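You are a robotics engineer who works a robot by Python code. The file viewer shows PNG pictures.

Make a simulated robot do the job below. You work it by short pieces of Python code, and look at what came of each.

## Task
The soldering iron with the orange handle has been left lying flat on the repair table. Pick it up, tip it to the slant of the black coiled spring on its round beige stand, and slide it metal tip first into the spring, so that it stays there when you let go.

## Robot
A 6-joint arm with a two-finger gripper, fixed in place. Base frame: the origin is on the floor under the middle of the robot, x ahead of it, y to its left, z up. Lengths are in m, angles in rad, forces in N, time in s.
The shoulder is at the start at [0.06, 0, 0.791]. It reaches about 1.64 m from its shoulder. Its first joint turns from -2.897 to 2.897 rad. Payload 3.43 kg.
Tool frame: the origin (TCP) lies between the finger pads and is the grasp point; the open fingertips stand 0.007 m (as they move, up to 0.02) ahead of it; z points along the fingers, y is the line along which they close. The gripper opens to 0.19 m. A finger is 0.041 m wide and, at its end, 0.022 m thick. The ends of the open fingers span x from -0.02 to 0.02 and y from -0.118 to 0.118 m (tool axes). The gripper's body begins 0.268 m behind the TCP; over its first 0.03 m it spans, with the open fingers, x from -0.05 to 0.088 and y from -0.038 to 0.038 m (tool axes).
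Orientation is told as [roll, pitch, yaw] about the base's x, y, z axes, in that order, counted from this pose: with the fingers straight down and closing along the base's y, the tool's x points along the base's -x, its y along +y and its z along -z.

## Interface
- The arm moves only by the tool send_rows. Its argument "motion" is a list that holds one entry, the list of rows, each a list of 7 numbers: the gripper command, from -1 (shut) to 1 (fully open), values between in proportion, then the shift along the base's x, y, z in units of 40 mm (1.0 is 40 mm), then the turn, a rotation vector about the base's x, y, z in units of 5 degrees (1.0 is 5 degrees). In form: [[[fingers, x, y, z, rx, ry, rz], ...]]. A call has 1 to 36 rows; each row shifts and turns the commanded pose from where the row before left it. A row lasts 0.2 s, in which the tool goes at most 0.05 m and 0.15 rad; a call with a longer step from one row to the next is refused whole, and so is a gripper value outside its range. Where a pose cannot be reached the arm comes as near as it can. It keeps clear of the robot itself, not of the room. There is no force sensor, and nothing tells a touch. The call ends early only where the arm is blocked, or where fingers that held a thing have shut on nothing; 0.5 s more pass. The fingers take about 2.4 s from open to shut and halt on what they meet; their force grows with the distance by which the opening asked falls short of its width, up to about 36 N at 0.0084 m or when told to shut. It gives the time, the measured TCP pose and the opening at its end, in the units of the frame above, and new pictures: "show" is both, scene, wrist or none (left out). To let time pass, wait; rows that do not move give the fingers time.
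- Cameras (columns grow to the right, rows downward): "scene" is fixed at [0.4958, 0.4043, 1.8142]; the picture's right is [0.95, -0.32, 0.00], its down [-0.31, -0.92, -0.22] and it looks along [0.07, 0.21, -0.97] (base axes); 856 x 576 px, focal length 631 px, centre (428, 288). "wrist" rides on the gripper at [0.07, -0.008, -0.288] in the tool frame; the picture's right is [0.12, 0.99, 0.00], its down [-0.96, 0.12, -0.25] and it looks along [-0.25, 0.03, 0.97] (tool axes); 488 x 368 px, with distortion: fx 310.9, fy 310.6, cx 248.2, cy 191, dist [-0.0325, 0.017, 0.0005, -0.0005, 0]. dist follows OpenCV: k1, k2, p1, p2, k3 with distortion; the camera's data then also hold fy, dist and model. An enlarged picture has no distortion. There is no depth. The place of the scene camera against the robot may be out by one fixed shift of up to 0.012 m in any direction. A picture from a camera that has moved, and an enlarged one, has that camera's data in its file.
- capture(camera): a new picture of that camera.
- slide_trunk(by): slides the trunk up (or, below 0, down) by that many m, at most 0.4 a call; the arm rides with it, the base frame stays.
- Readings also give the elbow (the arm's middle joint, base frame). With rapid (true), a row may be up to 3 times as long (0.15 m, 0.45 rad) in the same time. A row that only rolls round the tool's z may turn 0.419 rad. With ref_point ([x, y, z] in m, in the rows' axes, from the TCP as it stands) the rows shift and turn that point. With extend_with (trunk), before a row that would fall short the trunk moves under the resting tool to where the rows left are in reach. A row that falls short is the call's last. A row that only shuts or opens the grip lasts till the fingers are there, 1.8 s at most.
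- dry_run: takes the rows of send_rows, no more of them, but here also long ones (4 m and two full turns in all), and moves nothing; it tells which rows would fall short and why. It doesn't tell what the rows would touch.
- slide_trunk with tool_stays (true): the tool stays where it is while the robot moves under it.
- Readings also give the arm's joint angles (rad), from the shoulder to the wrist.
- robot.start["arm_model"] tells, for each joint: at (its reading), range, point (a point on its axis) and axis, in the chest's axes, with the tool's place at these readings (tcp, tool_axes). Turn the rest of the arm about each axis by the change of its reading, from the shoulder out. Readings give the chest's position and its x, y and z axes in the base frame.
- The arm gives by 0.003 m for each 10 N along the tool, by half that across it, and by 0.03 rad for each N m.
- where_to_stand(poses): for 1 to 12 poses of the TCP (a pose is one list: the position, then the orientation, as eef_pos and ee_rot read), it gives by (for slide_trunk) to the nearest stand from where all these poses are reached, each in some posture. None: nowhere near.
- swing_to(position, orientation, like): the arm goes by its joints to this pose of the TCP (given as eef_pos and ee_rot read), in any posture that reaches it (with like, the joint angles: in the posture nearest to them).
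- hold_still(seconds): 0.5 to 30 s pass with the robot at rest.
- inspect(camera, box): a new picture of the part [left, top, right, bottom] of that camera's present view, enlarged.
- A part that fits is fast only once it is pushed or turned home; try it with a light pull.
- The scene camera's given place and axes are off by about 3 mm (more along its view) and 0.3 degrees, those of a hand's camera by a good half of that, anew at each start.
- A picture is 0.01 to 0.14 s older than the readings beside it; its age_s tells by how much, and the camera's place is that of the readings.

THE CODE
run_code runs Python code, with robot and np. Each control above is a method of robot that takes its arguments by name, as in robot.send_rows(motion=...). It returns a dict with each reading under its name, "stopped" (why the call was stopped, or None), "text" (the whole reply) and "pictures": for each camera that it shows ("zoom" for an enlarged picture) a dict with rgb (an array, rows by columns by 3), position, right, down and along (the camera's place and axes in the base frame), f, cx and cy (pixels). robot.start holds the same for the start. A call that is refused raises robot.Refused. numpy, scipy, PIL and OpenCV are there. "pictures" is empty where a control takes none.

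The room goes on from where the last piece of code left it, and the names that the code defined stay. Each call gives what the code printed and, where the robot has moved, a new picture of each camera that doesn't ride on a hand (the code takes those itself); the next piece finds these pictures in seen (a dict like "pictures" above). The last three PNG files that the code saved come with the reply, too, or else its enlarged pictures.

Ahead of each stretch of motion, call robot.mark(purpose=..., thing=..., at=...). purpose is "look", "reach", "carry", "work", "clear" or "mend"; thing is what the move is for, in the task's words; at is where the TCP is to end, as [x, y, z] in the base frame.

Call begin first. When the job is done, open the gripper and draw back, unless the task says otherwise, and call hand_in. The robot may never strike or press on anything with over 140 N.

Request:
begin()

```text
The code runs in /workdir/runs/start0.
t: 0.0
eef_pos: [0.2881, 0.8074, 1.0986]
ee_rot: [0.0, 0.0, 0.002]
opening: 0.1901
joint angles: [-1.295, 0.422, 0.0, 1.052, 0.0, 1.667, 1.295]
elbow: [0.1517, 0.3215, 1.4168]
trunk travel left (down, up): [-0.166, 0.074]
chest position: [0.0002, 0.0008, 0.7904]
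chest axes: [[1.0, 0.0, 0.0], [0.0, 1.0, -0.0004], [0.0, 0.0004, 1.0]]
at 0 s; pictures: scene
```

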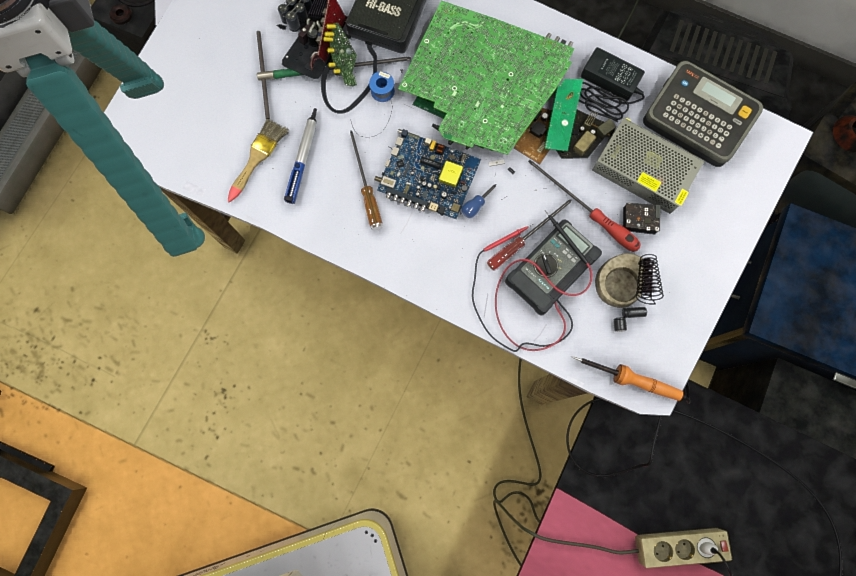

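```python
print({k:v for k,v in robot.start.items() if k!='pictures'})
from PIL import Image
for k,p in robot.start['pictures'].items():
    print(k,{a:b for a,b in p.items() if a!='rgb'})
r1=robot.inspect(camera='scene',box=[560,230,720,420])
r2=robot.inspect(camera='scene',box=[585,240,685,340])
r3=robot.inspect(camera='scene',box=[565,335,705,425])
for i,r in enumerate([r1,r2,r3]):
    p=r['pictures']['zoom'];print({a:b for a,b in p.items() if a!='rgb'},p['rgb'].shape)
    Image.fromarray(p['rgb']).save(f'z{i}.png')
```

```text
{'stopped': None, 'text': 't: 0.0\neef_pos: [0.2881, 0.8074, 1.0986]\nee_rot: [0.0, 0.0, 0.002]\nopening: 0.1901\njoint angles: [-1.295, 0.422, 0.0, 1.052, 0.0, 1.667, 1.295]\nelbow: [0.1517, 0.3215, 1.4168]\ntrunk travel left (down, up): [-0.166, 0.074]\nchest position: [0.0002, 0.0008, 0.7904]\nchest axes: [[1.0, 0.0, 0.0], [0.0, 1.0, -0.0004], [0.0, 0.0004, 1.0]]', 't': 0.0, 'eef_pos': [0.2881, 0.8074, 1.0986], 'ee_rot': [0.0, 0.0, 0.002], 'opening': 0.1901, 'joint angles': [-1.295, 0.422, 0.0, 1.052, 0.0, 1.667, 1.295], 'elbow': [0.1517, 0.3215, 1.4168], 'trunk travel left (down, up)': [-0.166, 0.074], 'chest position': [0.0002, 0.0008, 0.7904], 'chest axes': [[1.0, 0.0, 0.0], [0.0, 1.0, -0.0004], [0.0, 0.0004, 1.0]], 'arm_model': {'at': [-1.29556, 0.42185, 0.0, 1.05208, 0.0, 1.66766, 1.29556], 'range': [[-2.86234, 2.86234], [-1.46608, 2.05949], [0.0, 0.0], [0.03491, 2.56563], [-2.86234, 2.86234], [-2.00713, 2.00713], [-3.00197, 3.00197]], 'point': [[0.06, -0.0002, -0.2143], [0.06, -0.0003, 0.0001], [0.0836, 0.0833, 0.1938], [0.1505, 0.3201, 0.6263], [0.1936, 0.4727, 0.6896], [0.2879, 0.8064, 0.7234], [0.2879, 0.8065, 0.6534]], 'axis': [[0.0, 0.0004, -1.0], [-0.9624, 0.2718, 0.0001], [0.0, 0.0, 0.0], [-0.9624, 0.2718, 0.0001], [0.2705, 0.9578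, 0.0971], [-0.9623, 0.2718, 0.0], [0.0001, 0.0004, -1.0]], 'slides': [False, False, False, False, False, False, False], 'tcp': [0.2879, 0.8066, 0.3084], 'tool_axes': [[-1.0, 0.0, -0.0001], [0.0, 1.0, 0.0004], [0.0001, 0.0004, -1.0]]}}
scene {'position': array([0.4958, 0.4043, 1.8142]), 'right': array([ 0.9486, -0.3165,  0.    ]), 'down': array([-0.3086, -0.9249, -0.2222]), 'along': array([ 0.0703,  0.2107, -0.975 ]), 'f': 631.0, 'cx': 428.0, 'cy': 288.0, 'age_s': 0.051}
wrist {'position': array([0.2177, 0.7988, 1.3853]), 'right': array([-1.202e-01,  9.928e-01, -2.000e-04]), 'down': array([0.962 , 0.1165, 0.2472]), 'along': array([ 0.2454,  0.0295, -0.969 ]), 'f': 310.9, 'cx': 248.2, 'cy': 191.0, 'fy': 310.6, 'dist': array([-0.0325,  0.017 ,  0.0005, -0.0005,  0.    ]), 'model': 'radial', 'age_s': 0.039}
{'position': array([0.4958, 0.4043, 1.8142]), 'right': array([ 0.9486, -0.3165,  0.    ]), 'down': array([-0.3086, -0.9249, -0.2222]), 'along': array([ 0.0703,  0.2107, -0.975 ]), 'f': 1912.8, 'cx': -214.7, 'cy': 175.8, 'age_s': 0.051} (576, 856, 3)
{'position': array([0.4958, 0.4043, 1.8142]), 'right': array([ 0.9486, -0.3165,  0.    ]), 'down': array([-0.3086, -0.9249, -0.2222]), 'along': array([ 0.0703,  0.2107, -0.975 ]), 'f': 3634.4, 'cx': -764.3, 'cy': 276.5, 'age_s': 0.051} (576, 856, 3)
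{'position': array([0.4958, 0.4043, 1.8142]), 'right': array([ 0.9486, -0.3165,  0.    ]), 'down': array([-0.3086, -0.9249, -0.2222]), 'along': array([ 0.0703,  0.2107, -0.975 ]), 'f': 3857.9, 'cx': -837.7, 'cy': -274.5, 'age_s': 0.051} (576, 856, 3)
at 0 s; pictures: z0.png, z1.png, z2.png
```

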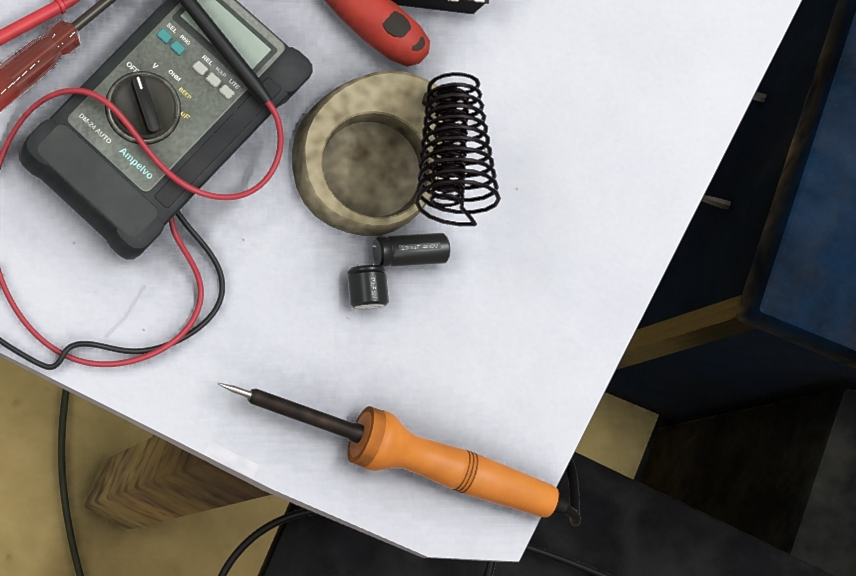

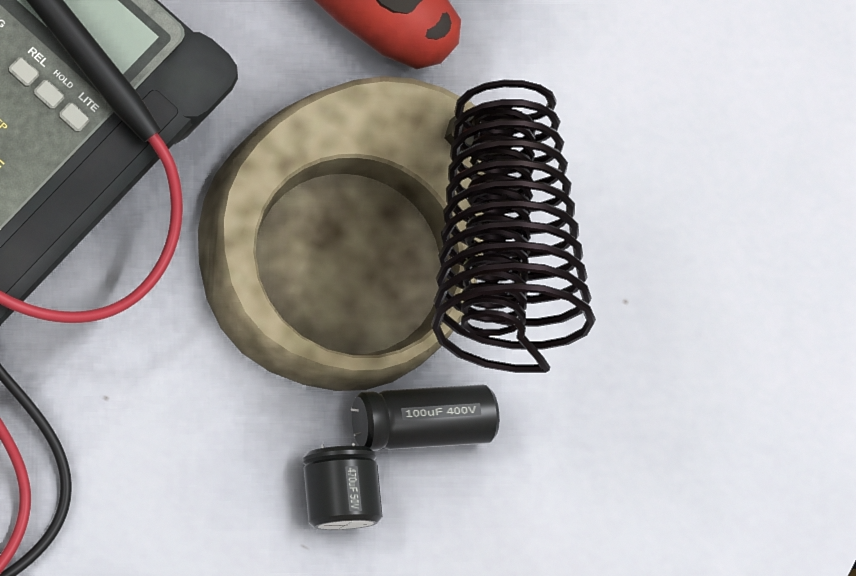

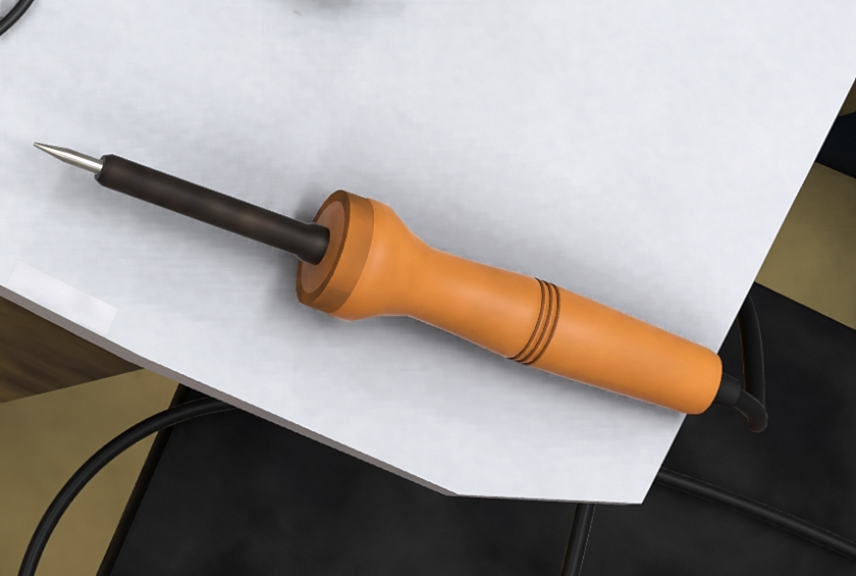

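```python
r=robot.capture(camera='wrist');W0=r['pictures']['wrist']
Image.fromarray(W0['rgb']).resize((976,736),Image.LANCZOS).save('w0.png')
S0=robot.start['pictures']['scene']
Image.fromarray(S0['rgb']).resize((1712,1152),Image.LANCZOS).save('s0.png')
Z=[r1['pictures']['zoom'],r2['pictures']['zoom'],r3['pictures']['zoom']]
```

```text
at 0 s; pictures: w0.png, s0.png
```

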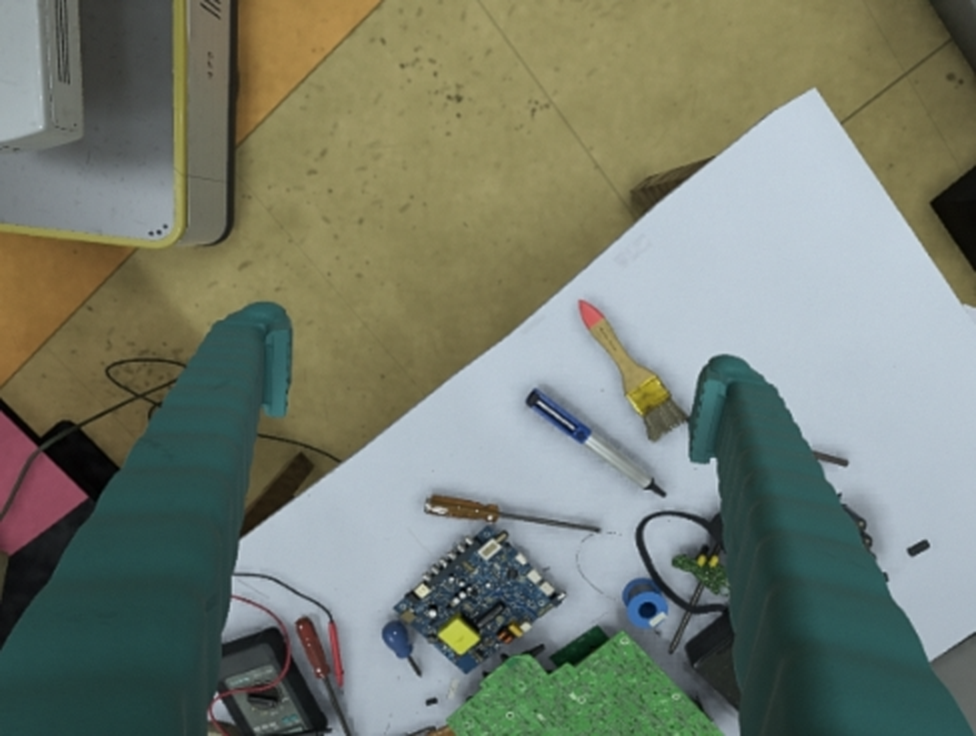

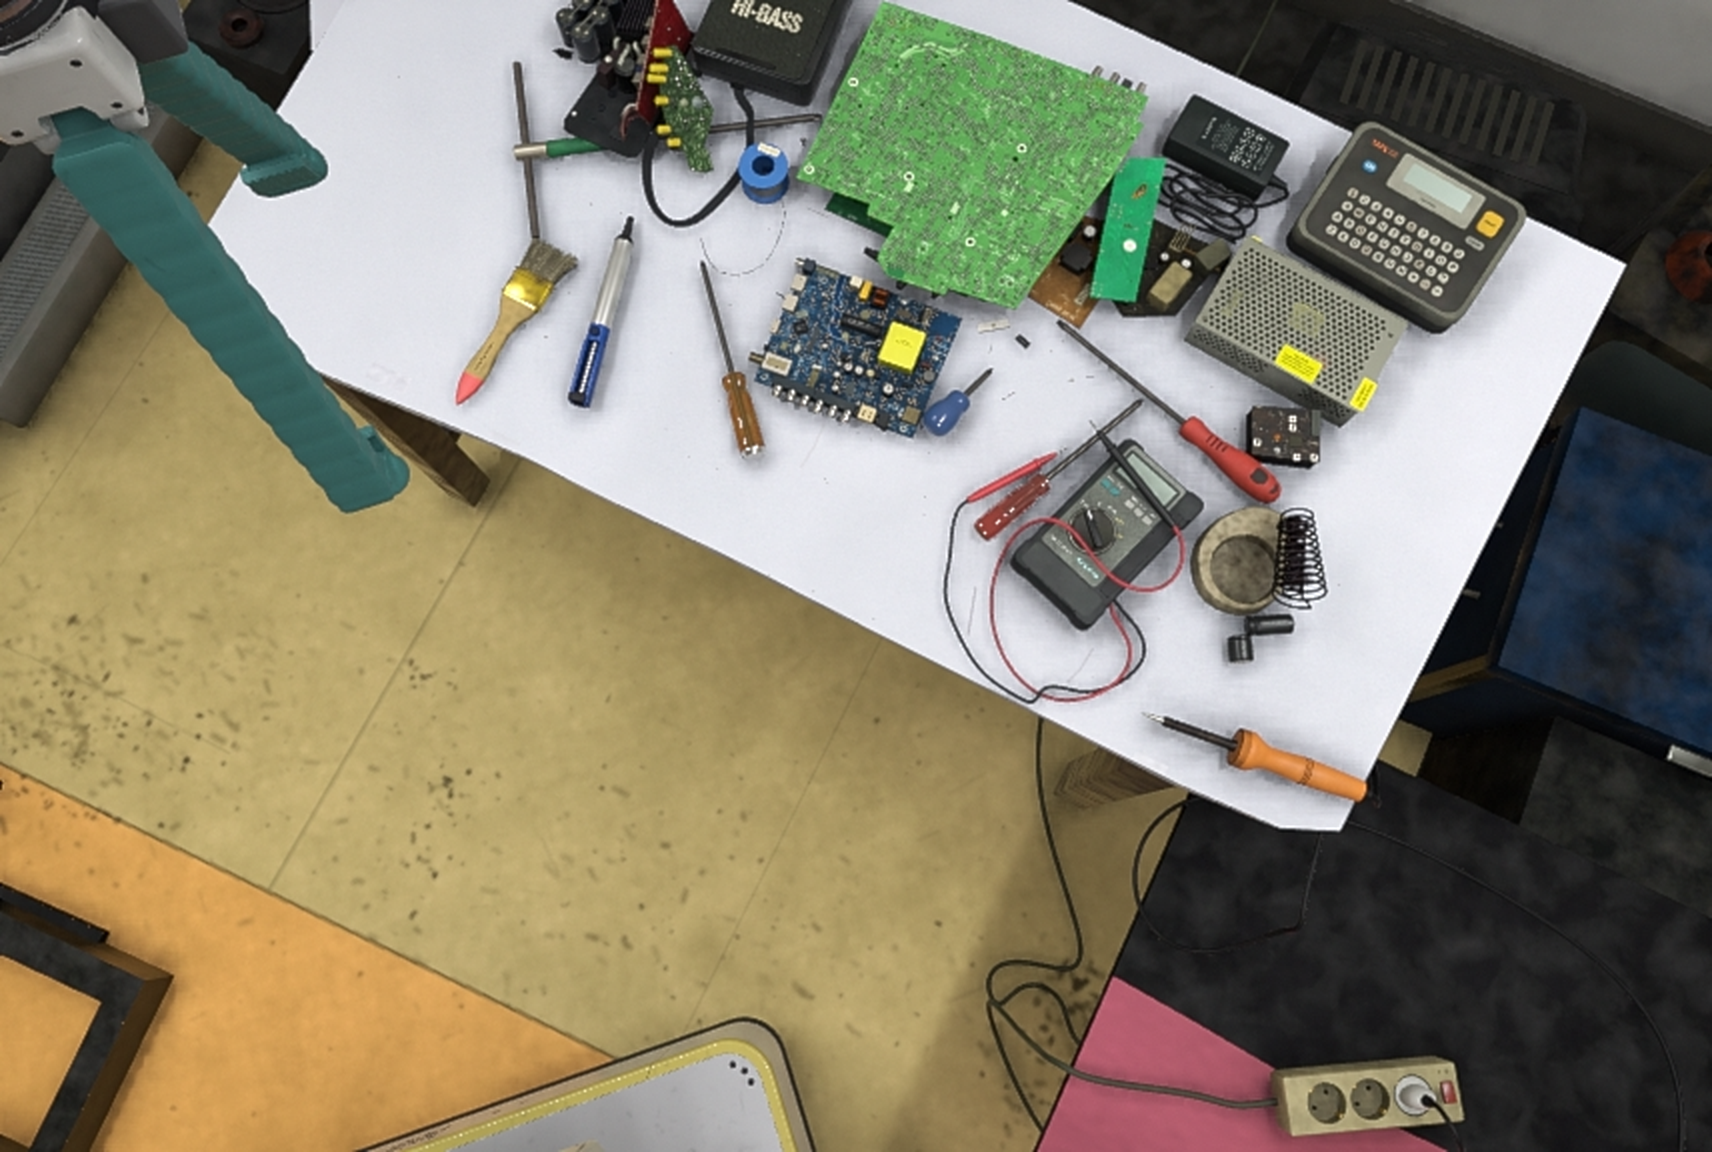

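```python
import cv2
from scipy.spatial.transform import Rotation as Rot
def ray(p,u,v):
    if 'dist' in p and p.get('dist') is not None:
        K=np.array([[p['f'],0,p['cx']],[0,p['fy'],p['cy']],[0,0,1]])
        x,y=cv2.undistortPoints(np.array([[[u,v]]],float),K,np.array(p['dist']))[0,0]
    else:
        x=(u-p['cx'])/p['f'];y=(v-p['cy'])/p['f']
    d=x*np.array(p['right'])+y*np.array(p['down'])+np.array(p['along'])
    return np.array(p['position']),d/np.linalg.norm(d)
def proj(p,P):
    P=np.atleast_2d(P)-np.array(p['position'])
    M=np.linalg.inv(np.array([p['right'],p['down'],p['along']]).T)
    c=P@M.T
    x=c[:,0]/c[:,2];y=c[:,1]/c[:,2]
    if p.get('dist') is not None:
        k1,k2,p1,p2,k3=p['dist'];r2=x*x+y*y;s=1+k1*r2+k2*r2*r2+k3*r2**3
        x,y=x*s+2*p1*x*y+p2*(r2+2*x*x),y*s+p1*(r2+2*y*y)+2*p2*x*y
    return np.stack([x*p['f']+p['cx'],y*p.get('fy',p['f'])+p['cy']],1)
def tri(*rays):
    A=np.zeros((3,3));b=np.zeros(3)
    for o,d in rays:
        M=np.eye(3)-np.outer(d,d);A+=M;b+=M@o
    X=np.linalg.solve(A,b)
    return X,[np.linalg.norm(np.cross(X-o,d)) for o,d in rays]
def onz(p,u,v,z):
    o,d=ray(p,u,v);return o+d*(z-o[2])/d[2]
np.set_printoptions(precision=4,suppress=True)
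for w,s in [((583,301),(459,403)),((600,530),(702,262)),((664,494),(630,217)),((432,702),(1022,341)),((419,674),(991,369))]:
    print(tri(ray(W0,w[0]/2,w[1]/2),ray(S0,s[0]/2,s[1]/2)))
```

```text
(array([0.2846, 0.8975, 0.7458]), [np.float64(0.0015449497413934595), np.float64(0.0015449497413935072)])
(array([0.5313, 0.9531, 0.7595]), [np.float64(0.0009597202574875972), np.float64(0.0009597202574881046)])
(array([0.4814, 1.0171, 0.7578]), [np.float64(0.001754248235746545), np.float64(0.0017542482357463978)])
(array([0.7806, 0.7891, 0.7605]), [np.float64(0.00043038029478436804), np.float64(0.0004303802947845675)])
(array([0.7443, 0.7713, 0.7602]), [np.float64(0.0021391500492792957), np.float64(0.002139150049279494)])
at 0 s; pictures: none, as the robot has not moved
```

```python
zt=0.752
for n,uv,z in [('tip',(35,145),zt+.012),('shaft end',(103,170),zt+.014),('collar',(322,247),zt+.018),('rings',(535,320),zt+.015),('end',(708,382),zt+.012),('cord',(760,415),zt+.01)]:
    print(n,onz(Z[2],*uv,z))
for n,uv,z in [('stand centre',(345,240),zt+.01),('low',(505,105),zt+.05),('low',(505,105),zt+.08),('mouth',(515,325),zt+.1),('mouth',(515,325),zt+.14)]:
    print(n,onz(Z[1],*uv,z))
for uv in [(1340,830),(1280,827),(1625,265),(600,490)]:
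    print(onz(S0,uv[0]/2,uv[1]/2,zt))
print(onz(S0,707,548,0.03))
```

```text
tip [0.76   0.4448 0.764 ]
shaft end [0.7745 0.4325 0.766 ]
collar [0.8218 0.3945 0.77  ]
rings [0.8696 0.3582 0.767 ]
end [0.9083 0.3281 0.764 ]
cord [0.9189 0.3155 0.762 ]
stand centre [0.8884 0.5378 0.762 ]
low [0.9325 0.5552 0.802 ]
low [0.9196 0.5507 0.832 ]
mouth [0.8894 0.4898 0.852 ]
mouth [0.8731 0.4863 0.892 ]
[0.8833 0.3034 0.752 ]
[0.8373 0.3214 0.752 ]
[1.3319 0.688  0.752 ]
[0.3839 0.7783 0.752 ]
[ 1.1023 -0.1149  0.03  ]
at 0 s; pictures: none, as the robot has not moved
```

```python
r=robot.inspect(camera='scene',box=[620,248,680,310]);ZS=r['pictures']['zoom']
def gam(im,g=0.55): return (255*(im/255.)**g).astype(np.uint8)
Image.fromarray(gam(ZS['rgb'])).resize((1712,1152),Image.LANCZOS).save('z0.png')
print({a:b for a,b in ZS.items() if a!='rgb'})
r=robot.inspect(camera='scene',box=[480,340,856,576])
Image.fromarray(gam(r['pictures']['zoom']['rgb'])).resize((1712,1152),Image.LANCZOS).save('z1.png')
```

```text
{'position': array([0.4958, 0.4043, 1.8142]), 'right': array([ 0.9486, -0.3165,  0.    ]), 'down': array([-0.3086, -0.9249, -0.2222]), 'along': array([ 0.0703,  0.2107, -0.975 ]), 'f': 5861.9, 'cx': -1634.5, 'cy': 371.6, 'age_s': 0.051}
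at 0 s; pictures: z0.png, z1.png
```

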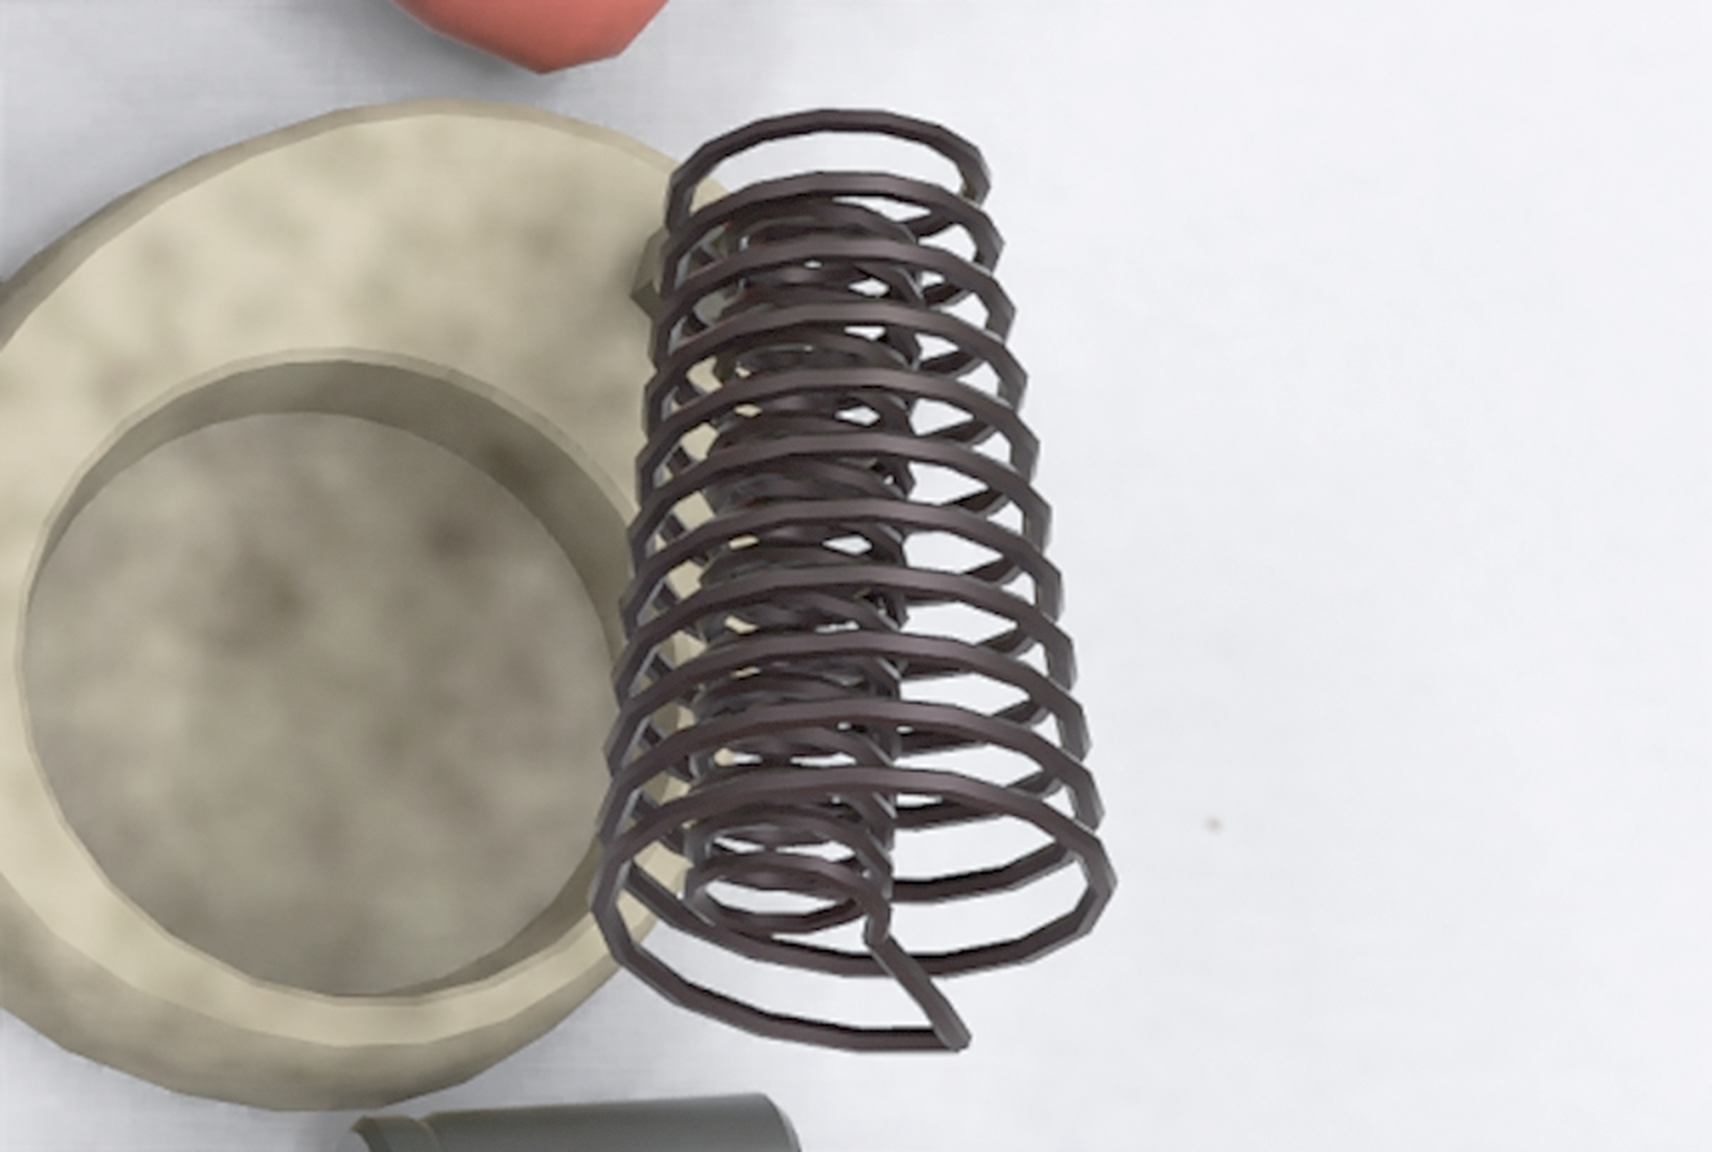

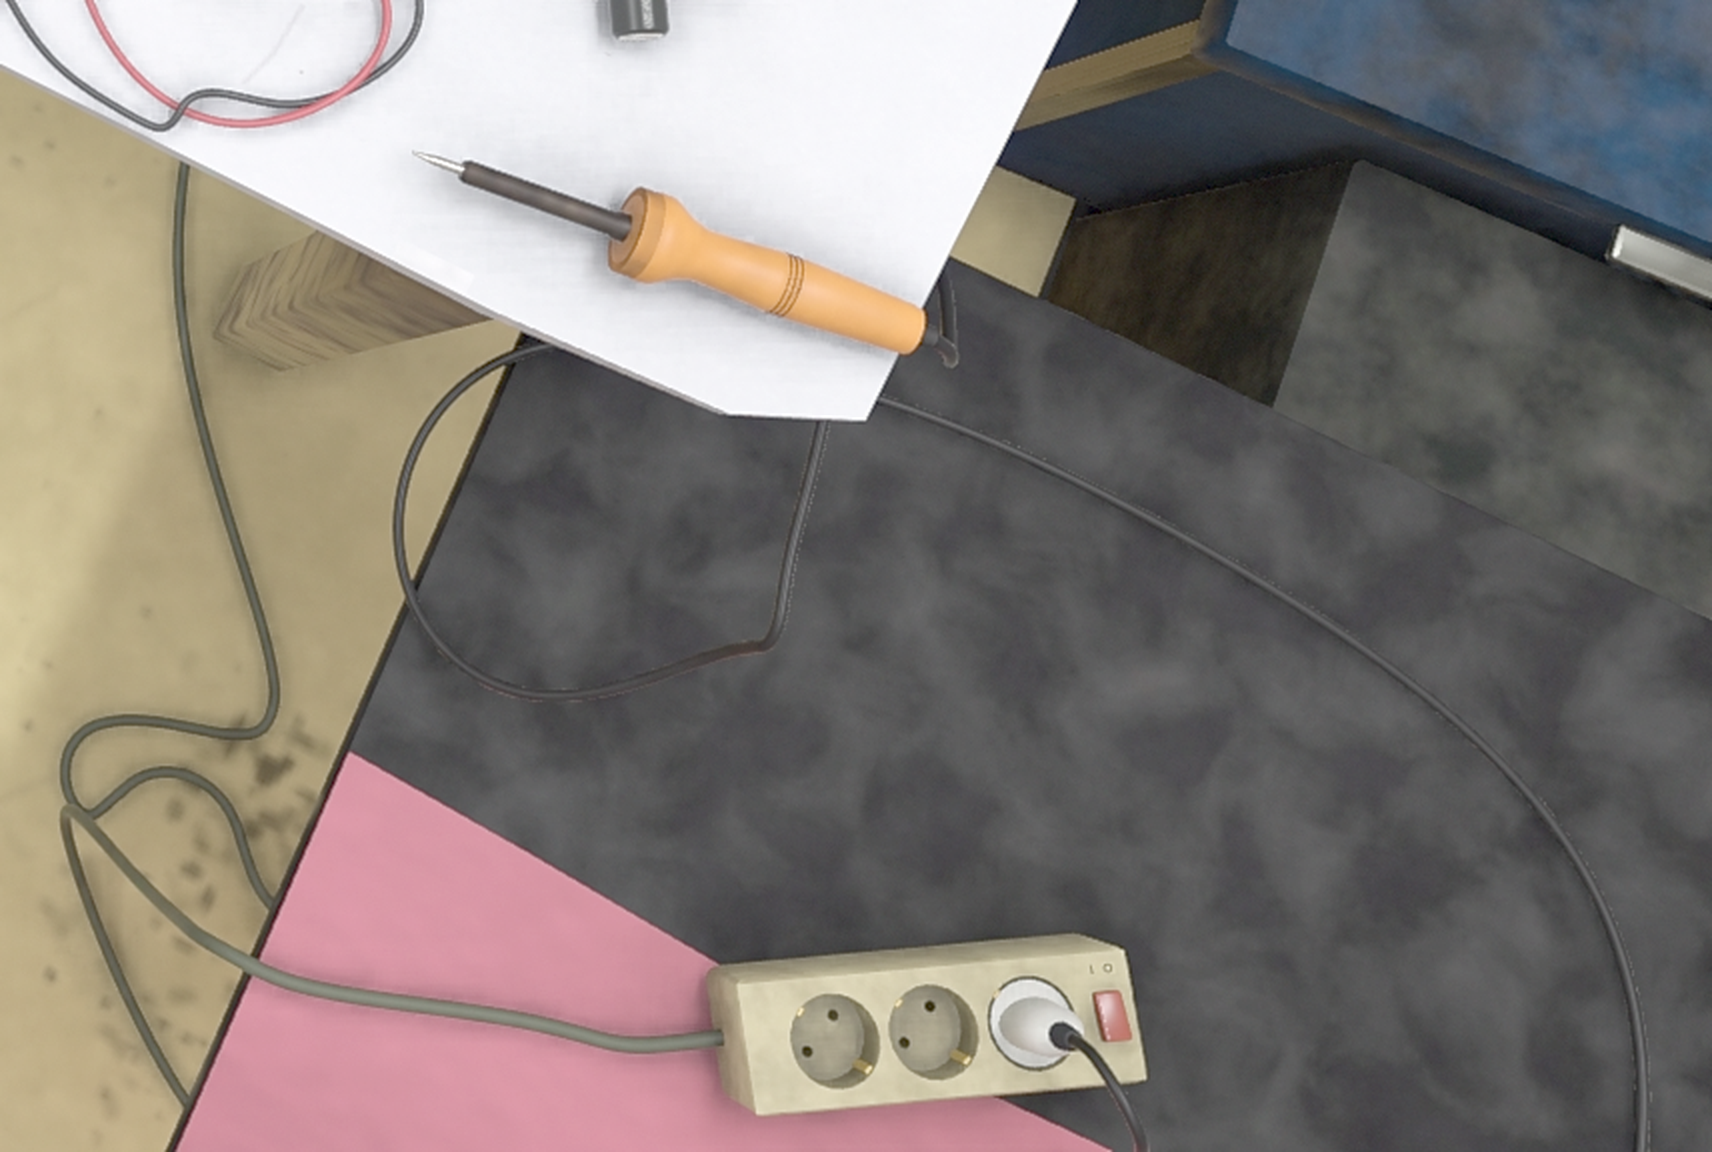

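```python
R0=np.diag([-1.,1,-1])
def Rof(rpy): return Rot.from_euler('xyz',rpy).as_matrix()@R0
def rpyof(R): return Rot.from_matrix(R@R0).as_euler('xyz')
def gof(w): return float(np.clip(2*w/0.19-1,-1,1))
cmd={'p':np.array(robot.start['eef_pos']),'R':Rof(robot.start['ee_rot']),'g':1.0}
def ease(n):
    t=np.linspace(0,1,n+1)[1:];return 0.5-0.5*np.cos(np.pi*t)
def rows_from(poses):
    p,R=cmd['p'],cmd['R'];rows=[]
    for q,Q,g in poses:
        rows.append([float(g)]+list(map(float,(q-p)/0.04))+list(map(float,Rot.from_matrix(Q@R.T).as_rotvec()/np.radians(5))));p,R=q,Q
    return rows
def line(p1,R1,g1,n):
    rv=Rot.from_matrix(R1@cmd['R'].T).as_rotvec()
    return [(cmd['p']+(np.array(p1)-cmd['p'])*s,Rot.from_rotvec(rv*s).as_matrix()@cmd['R'],cmd['g']+(g1-cmd['g'])*s) for s in ease(n)]
def go(poses,show='wrist'):
    global last
    last=robot.send_rows(motion=[rows_from(poses)],show=show)
    cmd['p'],cmd['R'],cmd['g']=poses[-1]
    print(last['text']);print('cmd',cmd['p'],rpyof(cmd['R']))
    return last
yaw=np.radians(-38.2)
P=line([0.866,0.361,0.95],Rof([0,0,yaw]),gof(0.075),26)
print(robot.dry_run(motion=[rows_from(P)])['text'])
def toolR(az,el):
    x=np.array([np.cos(el)*np.cos(az),np.cos(el)*np.sin(az),-np.sin(el)]);y=np.array([np.sin(az),-np.cos(az),0]);return np.array([x,y,np.cross(x,y)]).T
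for az,el in [(70,15),(62,30),(55,40)]:
    Q=P+[(np.array([0.866,0.361,0.775]),P[-1][1],-0.2),(np.array([0.82,0.36,0.93]),toolR(np.radians(az),np.radians(el)),-0.2),(np.array([0.86,0.44,0.90]),toolR(np.radians(az),np.radians(el)),-0.2)]
    print(robot.dry_run(motion=[rows_from(Q)])['text'])
```

```text
every row is in reach
every row is in reach
would fall short: row 29 (row 29: joint 5 at its end (1 is at the shoulder); short by 0.024 m and 0.0 rad; the last pose is in reach with the trunk moved by 0.05 m; with extend_with the robot looks for a place from which the rows are in reach)
would fall short: row 28, 29 (row 28: joint 5 at its end (1 is at the shoulder); short by 0.021 m and 0.209 rad; no clear posture reaches the last pose from here; it does with the tool turned by [0.436, -0.297, 0.0] rad about the base axes; with extend_with the robot looks for a place from which the rows are in reach)
at 0 s; pictures: scene
```

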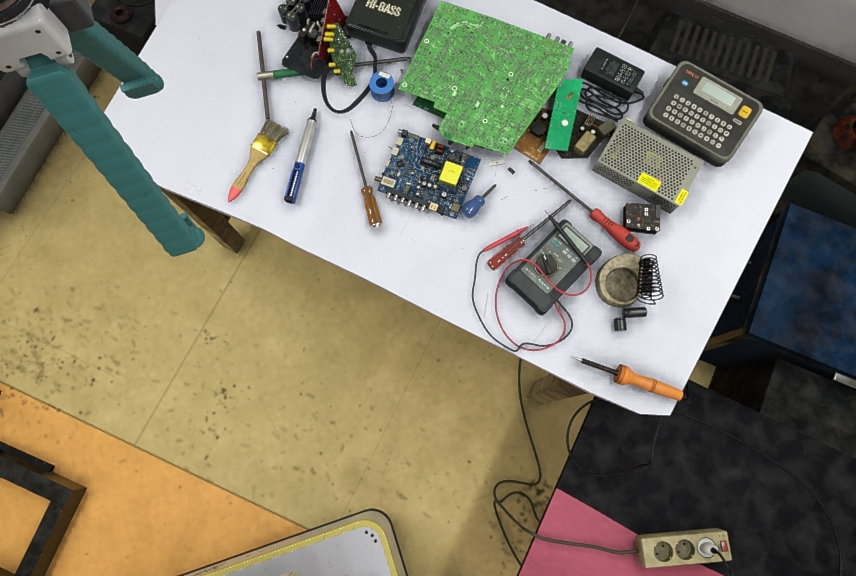

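```python
ZM=robot.inspect(camera='scene',box=[480,205,620,325])['pictures']['zoom']
ZB=robot.inspect(camera='scene',box=[580,160,720,260])['pictures']['zoom']
robot.mark(purpose='reach',thing='soldering iron with the orange handle',at=[0.866,0.361,0.775])
r=go(P)
W1=r['pictures']['wrist']
Image.fromarray(W1['rgb']).resize((1464,1104),Image.LANCZOS).save('w0.png')
```

```text
t: 5.7
eef_pos: [0.8675, 0.3596, 0.9502]
ee_rot: [0.001, 0.004, -0.673]
opening: 0.075
joint angles: [-0.417, 0.482, 0.0, 1.239, 0.003, 1.421, 1.089]
elbow: [0.3961, 0.1476, 1.3941]
joints allow a turn about the tool's z of: [1.92, -4.014]
trunk travel left (down, up): [-0.166, 0.074]
chest position: [0.0003, 0.0007, 0.7904]
chest axes: [[1.0, 0.0, -0.0002], [0.0, 1.0, -0.0002], [0.0002, 0.0002, 1.0]]
cmd [0.866 0.361 0.95 ] [ 0.      0.     -0.6667]
at 6 s; pictures: scene, w0.png
```

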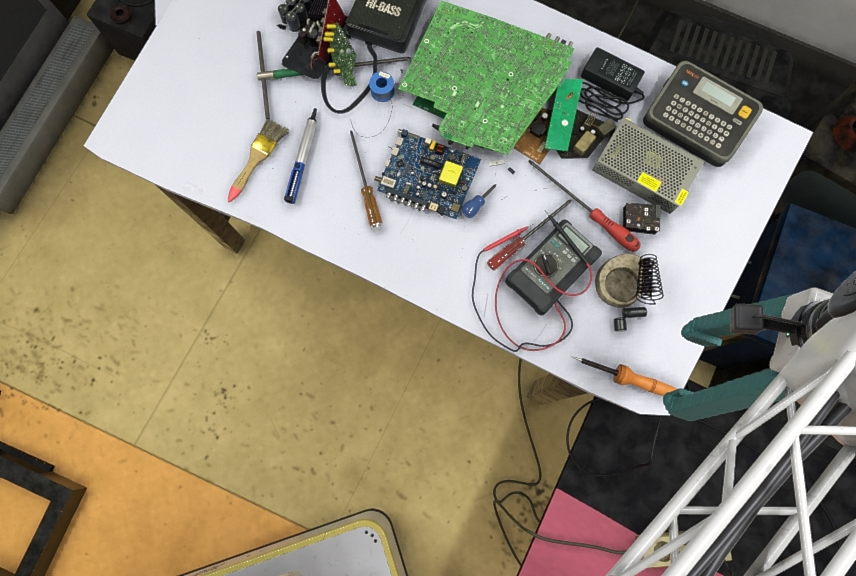

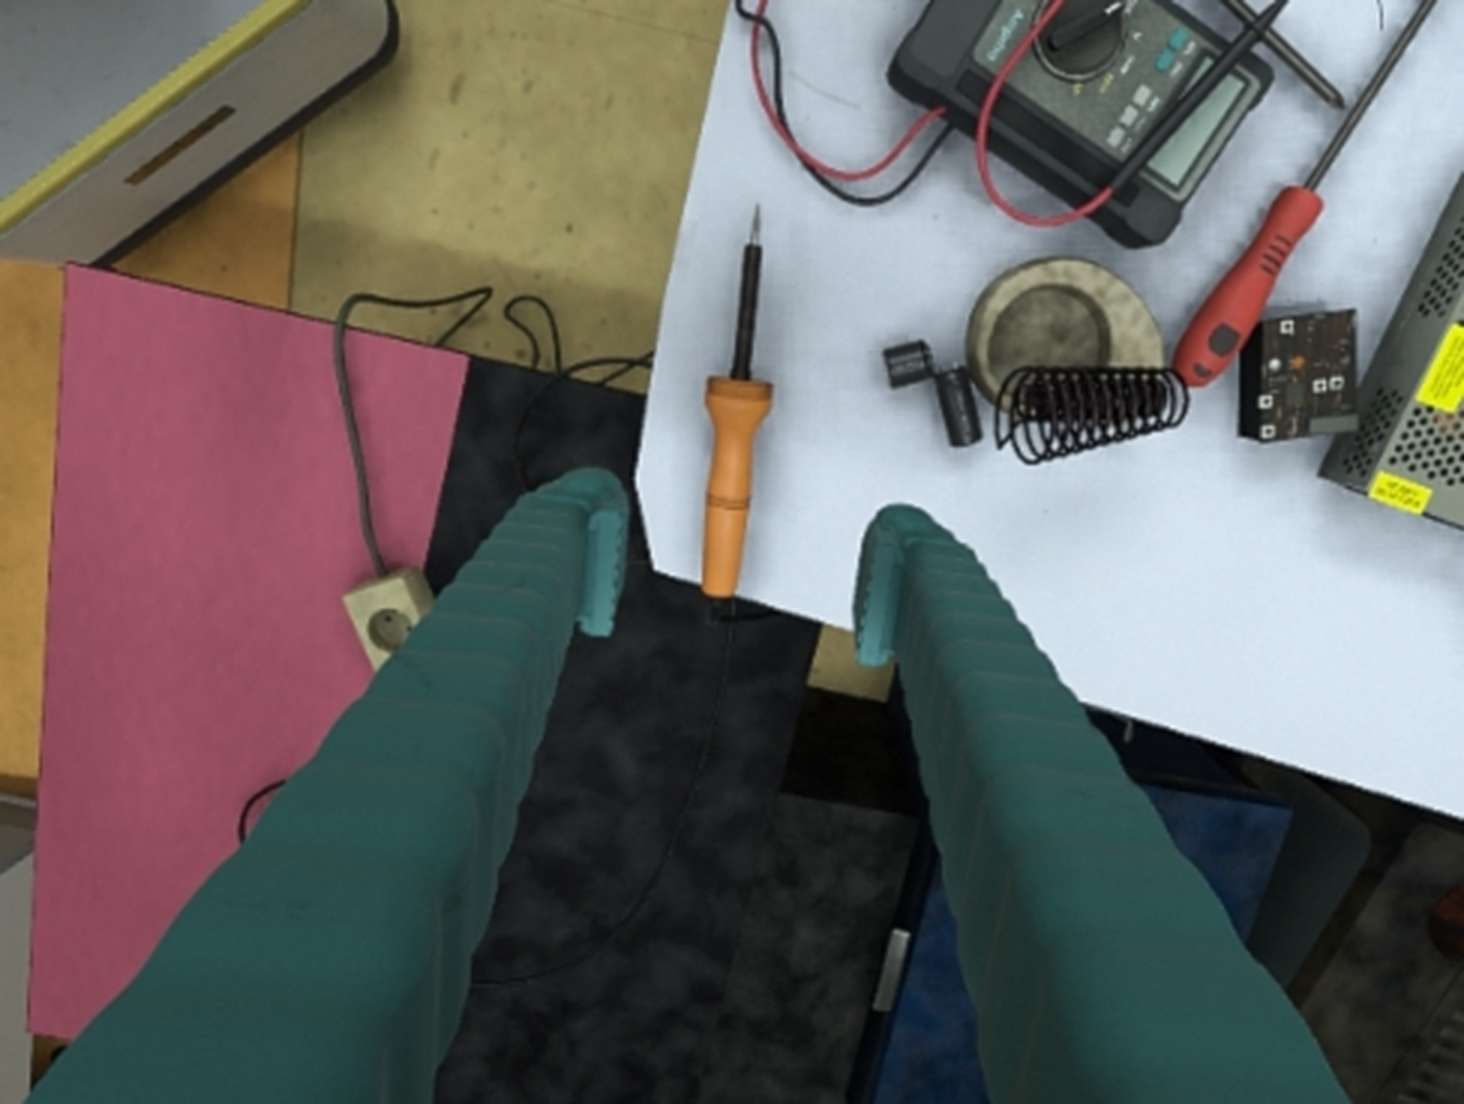

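```python
def zoom(cam,box,name=None,g=0.65):
    r=robot.inspect(camera=cam,box=box);p=r['pictures']['zoom']
    if name: Image.fromarray(gam(p['rgb'],g)).resize((p['rgb'].shape[1]*(3 if cam=='wrist' else 2),p['rgb'].shape[0]*(3 if cam=='wrist' else 2)),Image.LANCZOS).save(name)
    return p
W1S=zoom('wrist',[322,105,404,167],'z0.png')
W1I=zoom('wrist',[160,60,350,210],'z1.png')
W1M=zoom('wrist',[280,0,488,180],'z2.png')
rr=robot.capture(camera='wrist');W1=rr['pictures']['wrist'];print(rr['text'])
for p in (W1S,W1I,W1M,W1): print({a:b for a,b in p.items() if a!='rgb'},p['rgb'].shape)
```

```text
taken
{'position': array([0.8066, 0.396 , 1.2372]), 'right': array([0.5239, 0.8518, 0.0012]), 'down': array([ 0.8257, -0.5083,  0.2447]), 'along': array([ 0.209 , -0.1271, -0.9696]), 'f': 1819.4, 'cx': -433.2, 'cy': 511.2, 'age_s': 0.025} (372, 488, 3)
{'position': array([0.8066, 0.396 , 1.2372]), 'right': array([0.5239, 0.8518, 0.0012]), 'down': array([ 0.8257, -0.5083,  0.2447]), 'along': array([ 0.209 , -0.1271, -0.9696]), 'f': 764.7, 'cx': 226.7, 'cy': 325.4, 'age_s': 0.025} (372, 488, 3)
{'position': array([0.8066, 0.396 , 1.2372]), 'right': array([0.5239, 0.8518, 0.0012]), 'down': array([ 0.8257, -0.5083,  0.2447]), 'along': array([ 0.209 , -0.1271, -0.9696]), 'f': 630.4, 'cx': -32.8, 'cy': 394.6, 'age_s': 0.025} (372, 488, 3)
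{'position': array([0.8066, 0.396 , 1.2372]), 'right': array([0.5239, 0.8518, 0.0012]), 'down': array([ 0.8257, -0.5083,  0.2447]), 'along': array([ 0.209 , -0.1271, -0.9696]), 'f': 310.9, 'cx': 248.2, 'cy': 191.0, 'fy': 310.6, 'dist': array([-0.0325,  0.017 ,  0.0005, -0.0005,  0.    ]), 'model': 'radial', 'age_s': 0.025} (368, 488, 3)
at 6 s; pictures: z0.png, z1.png, z2.png
```

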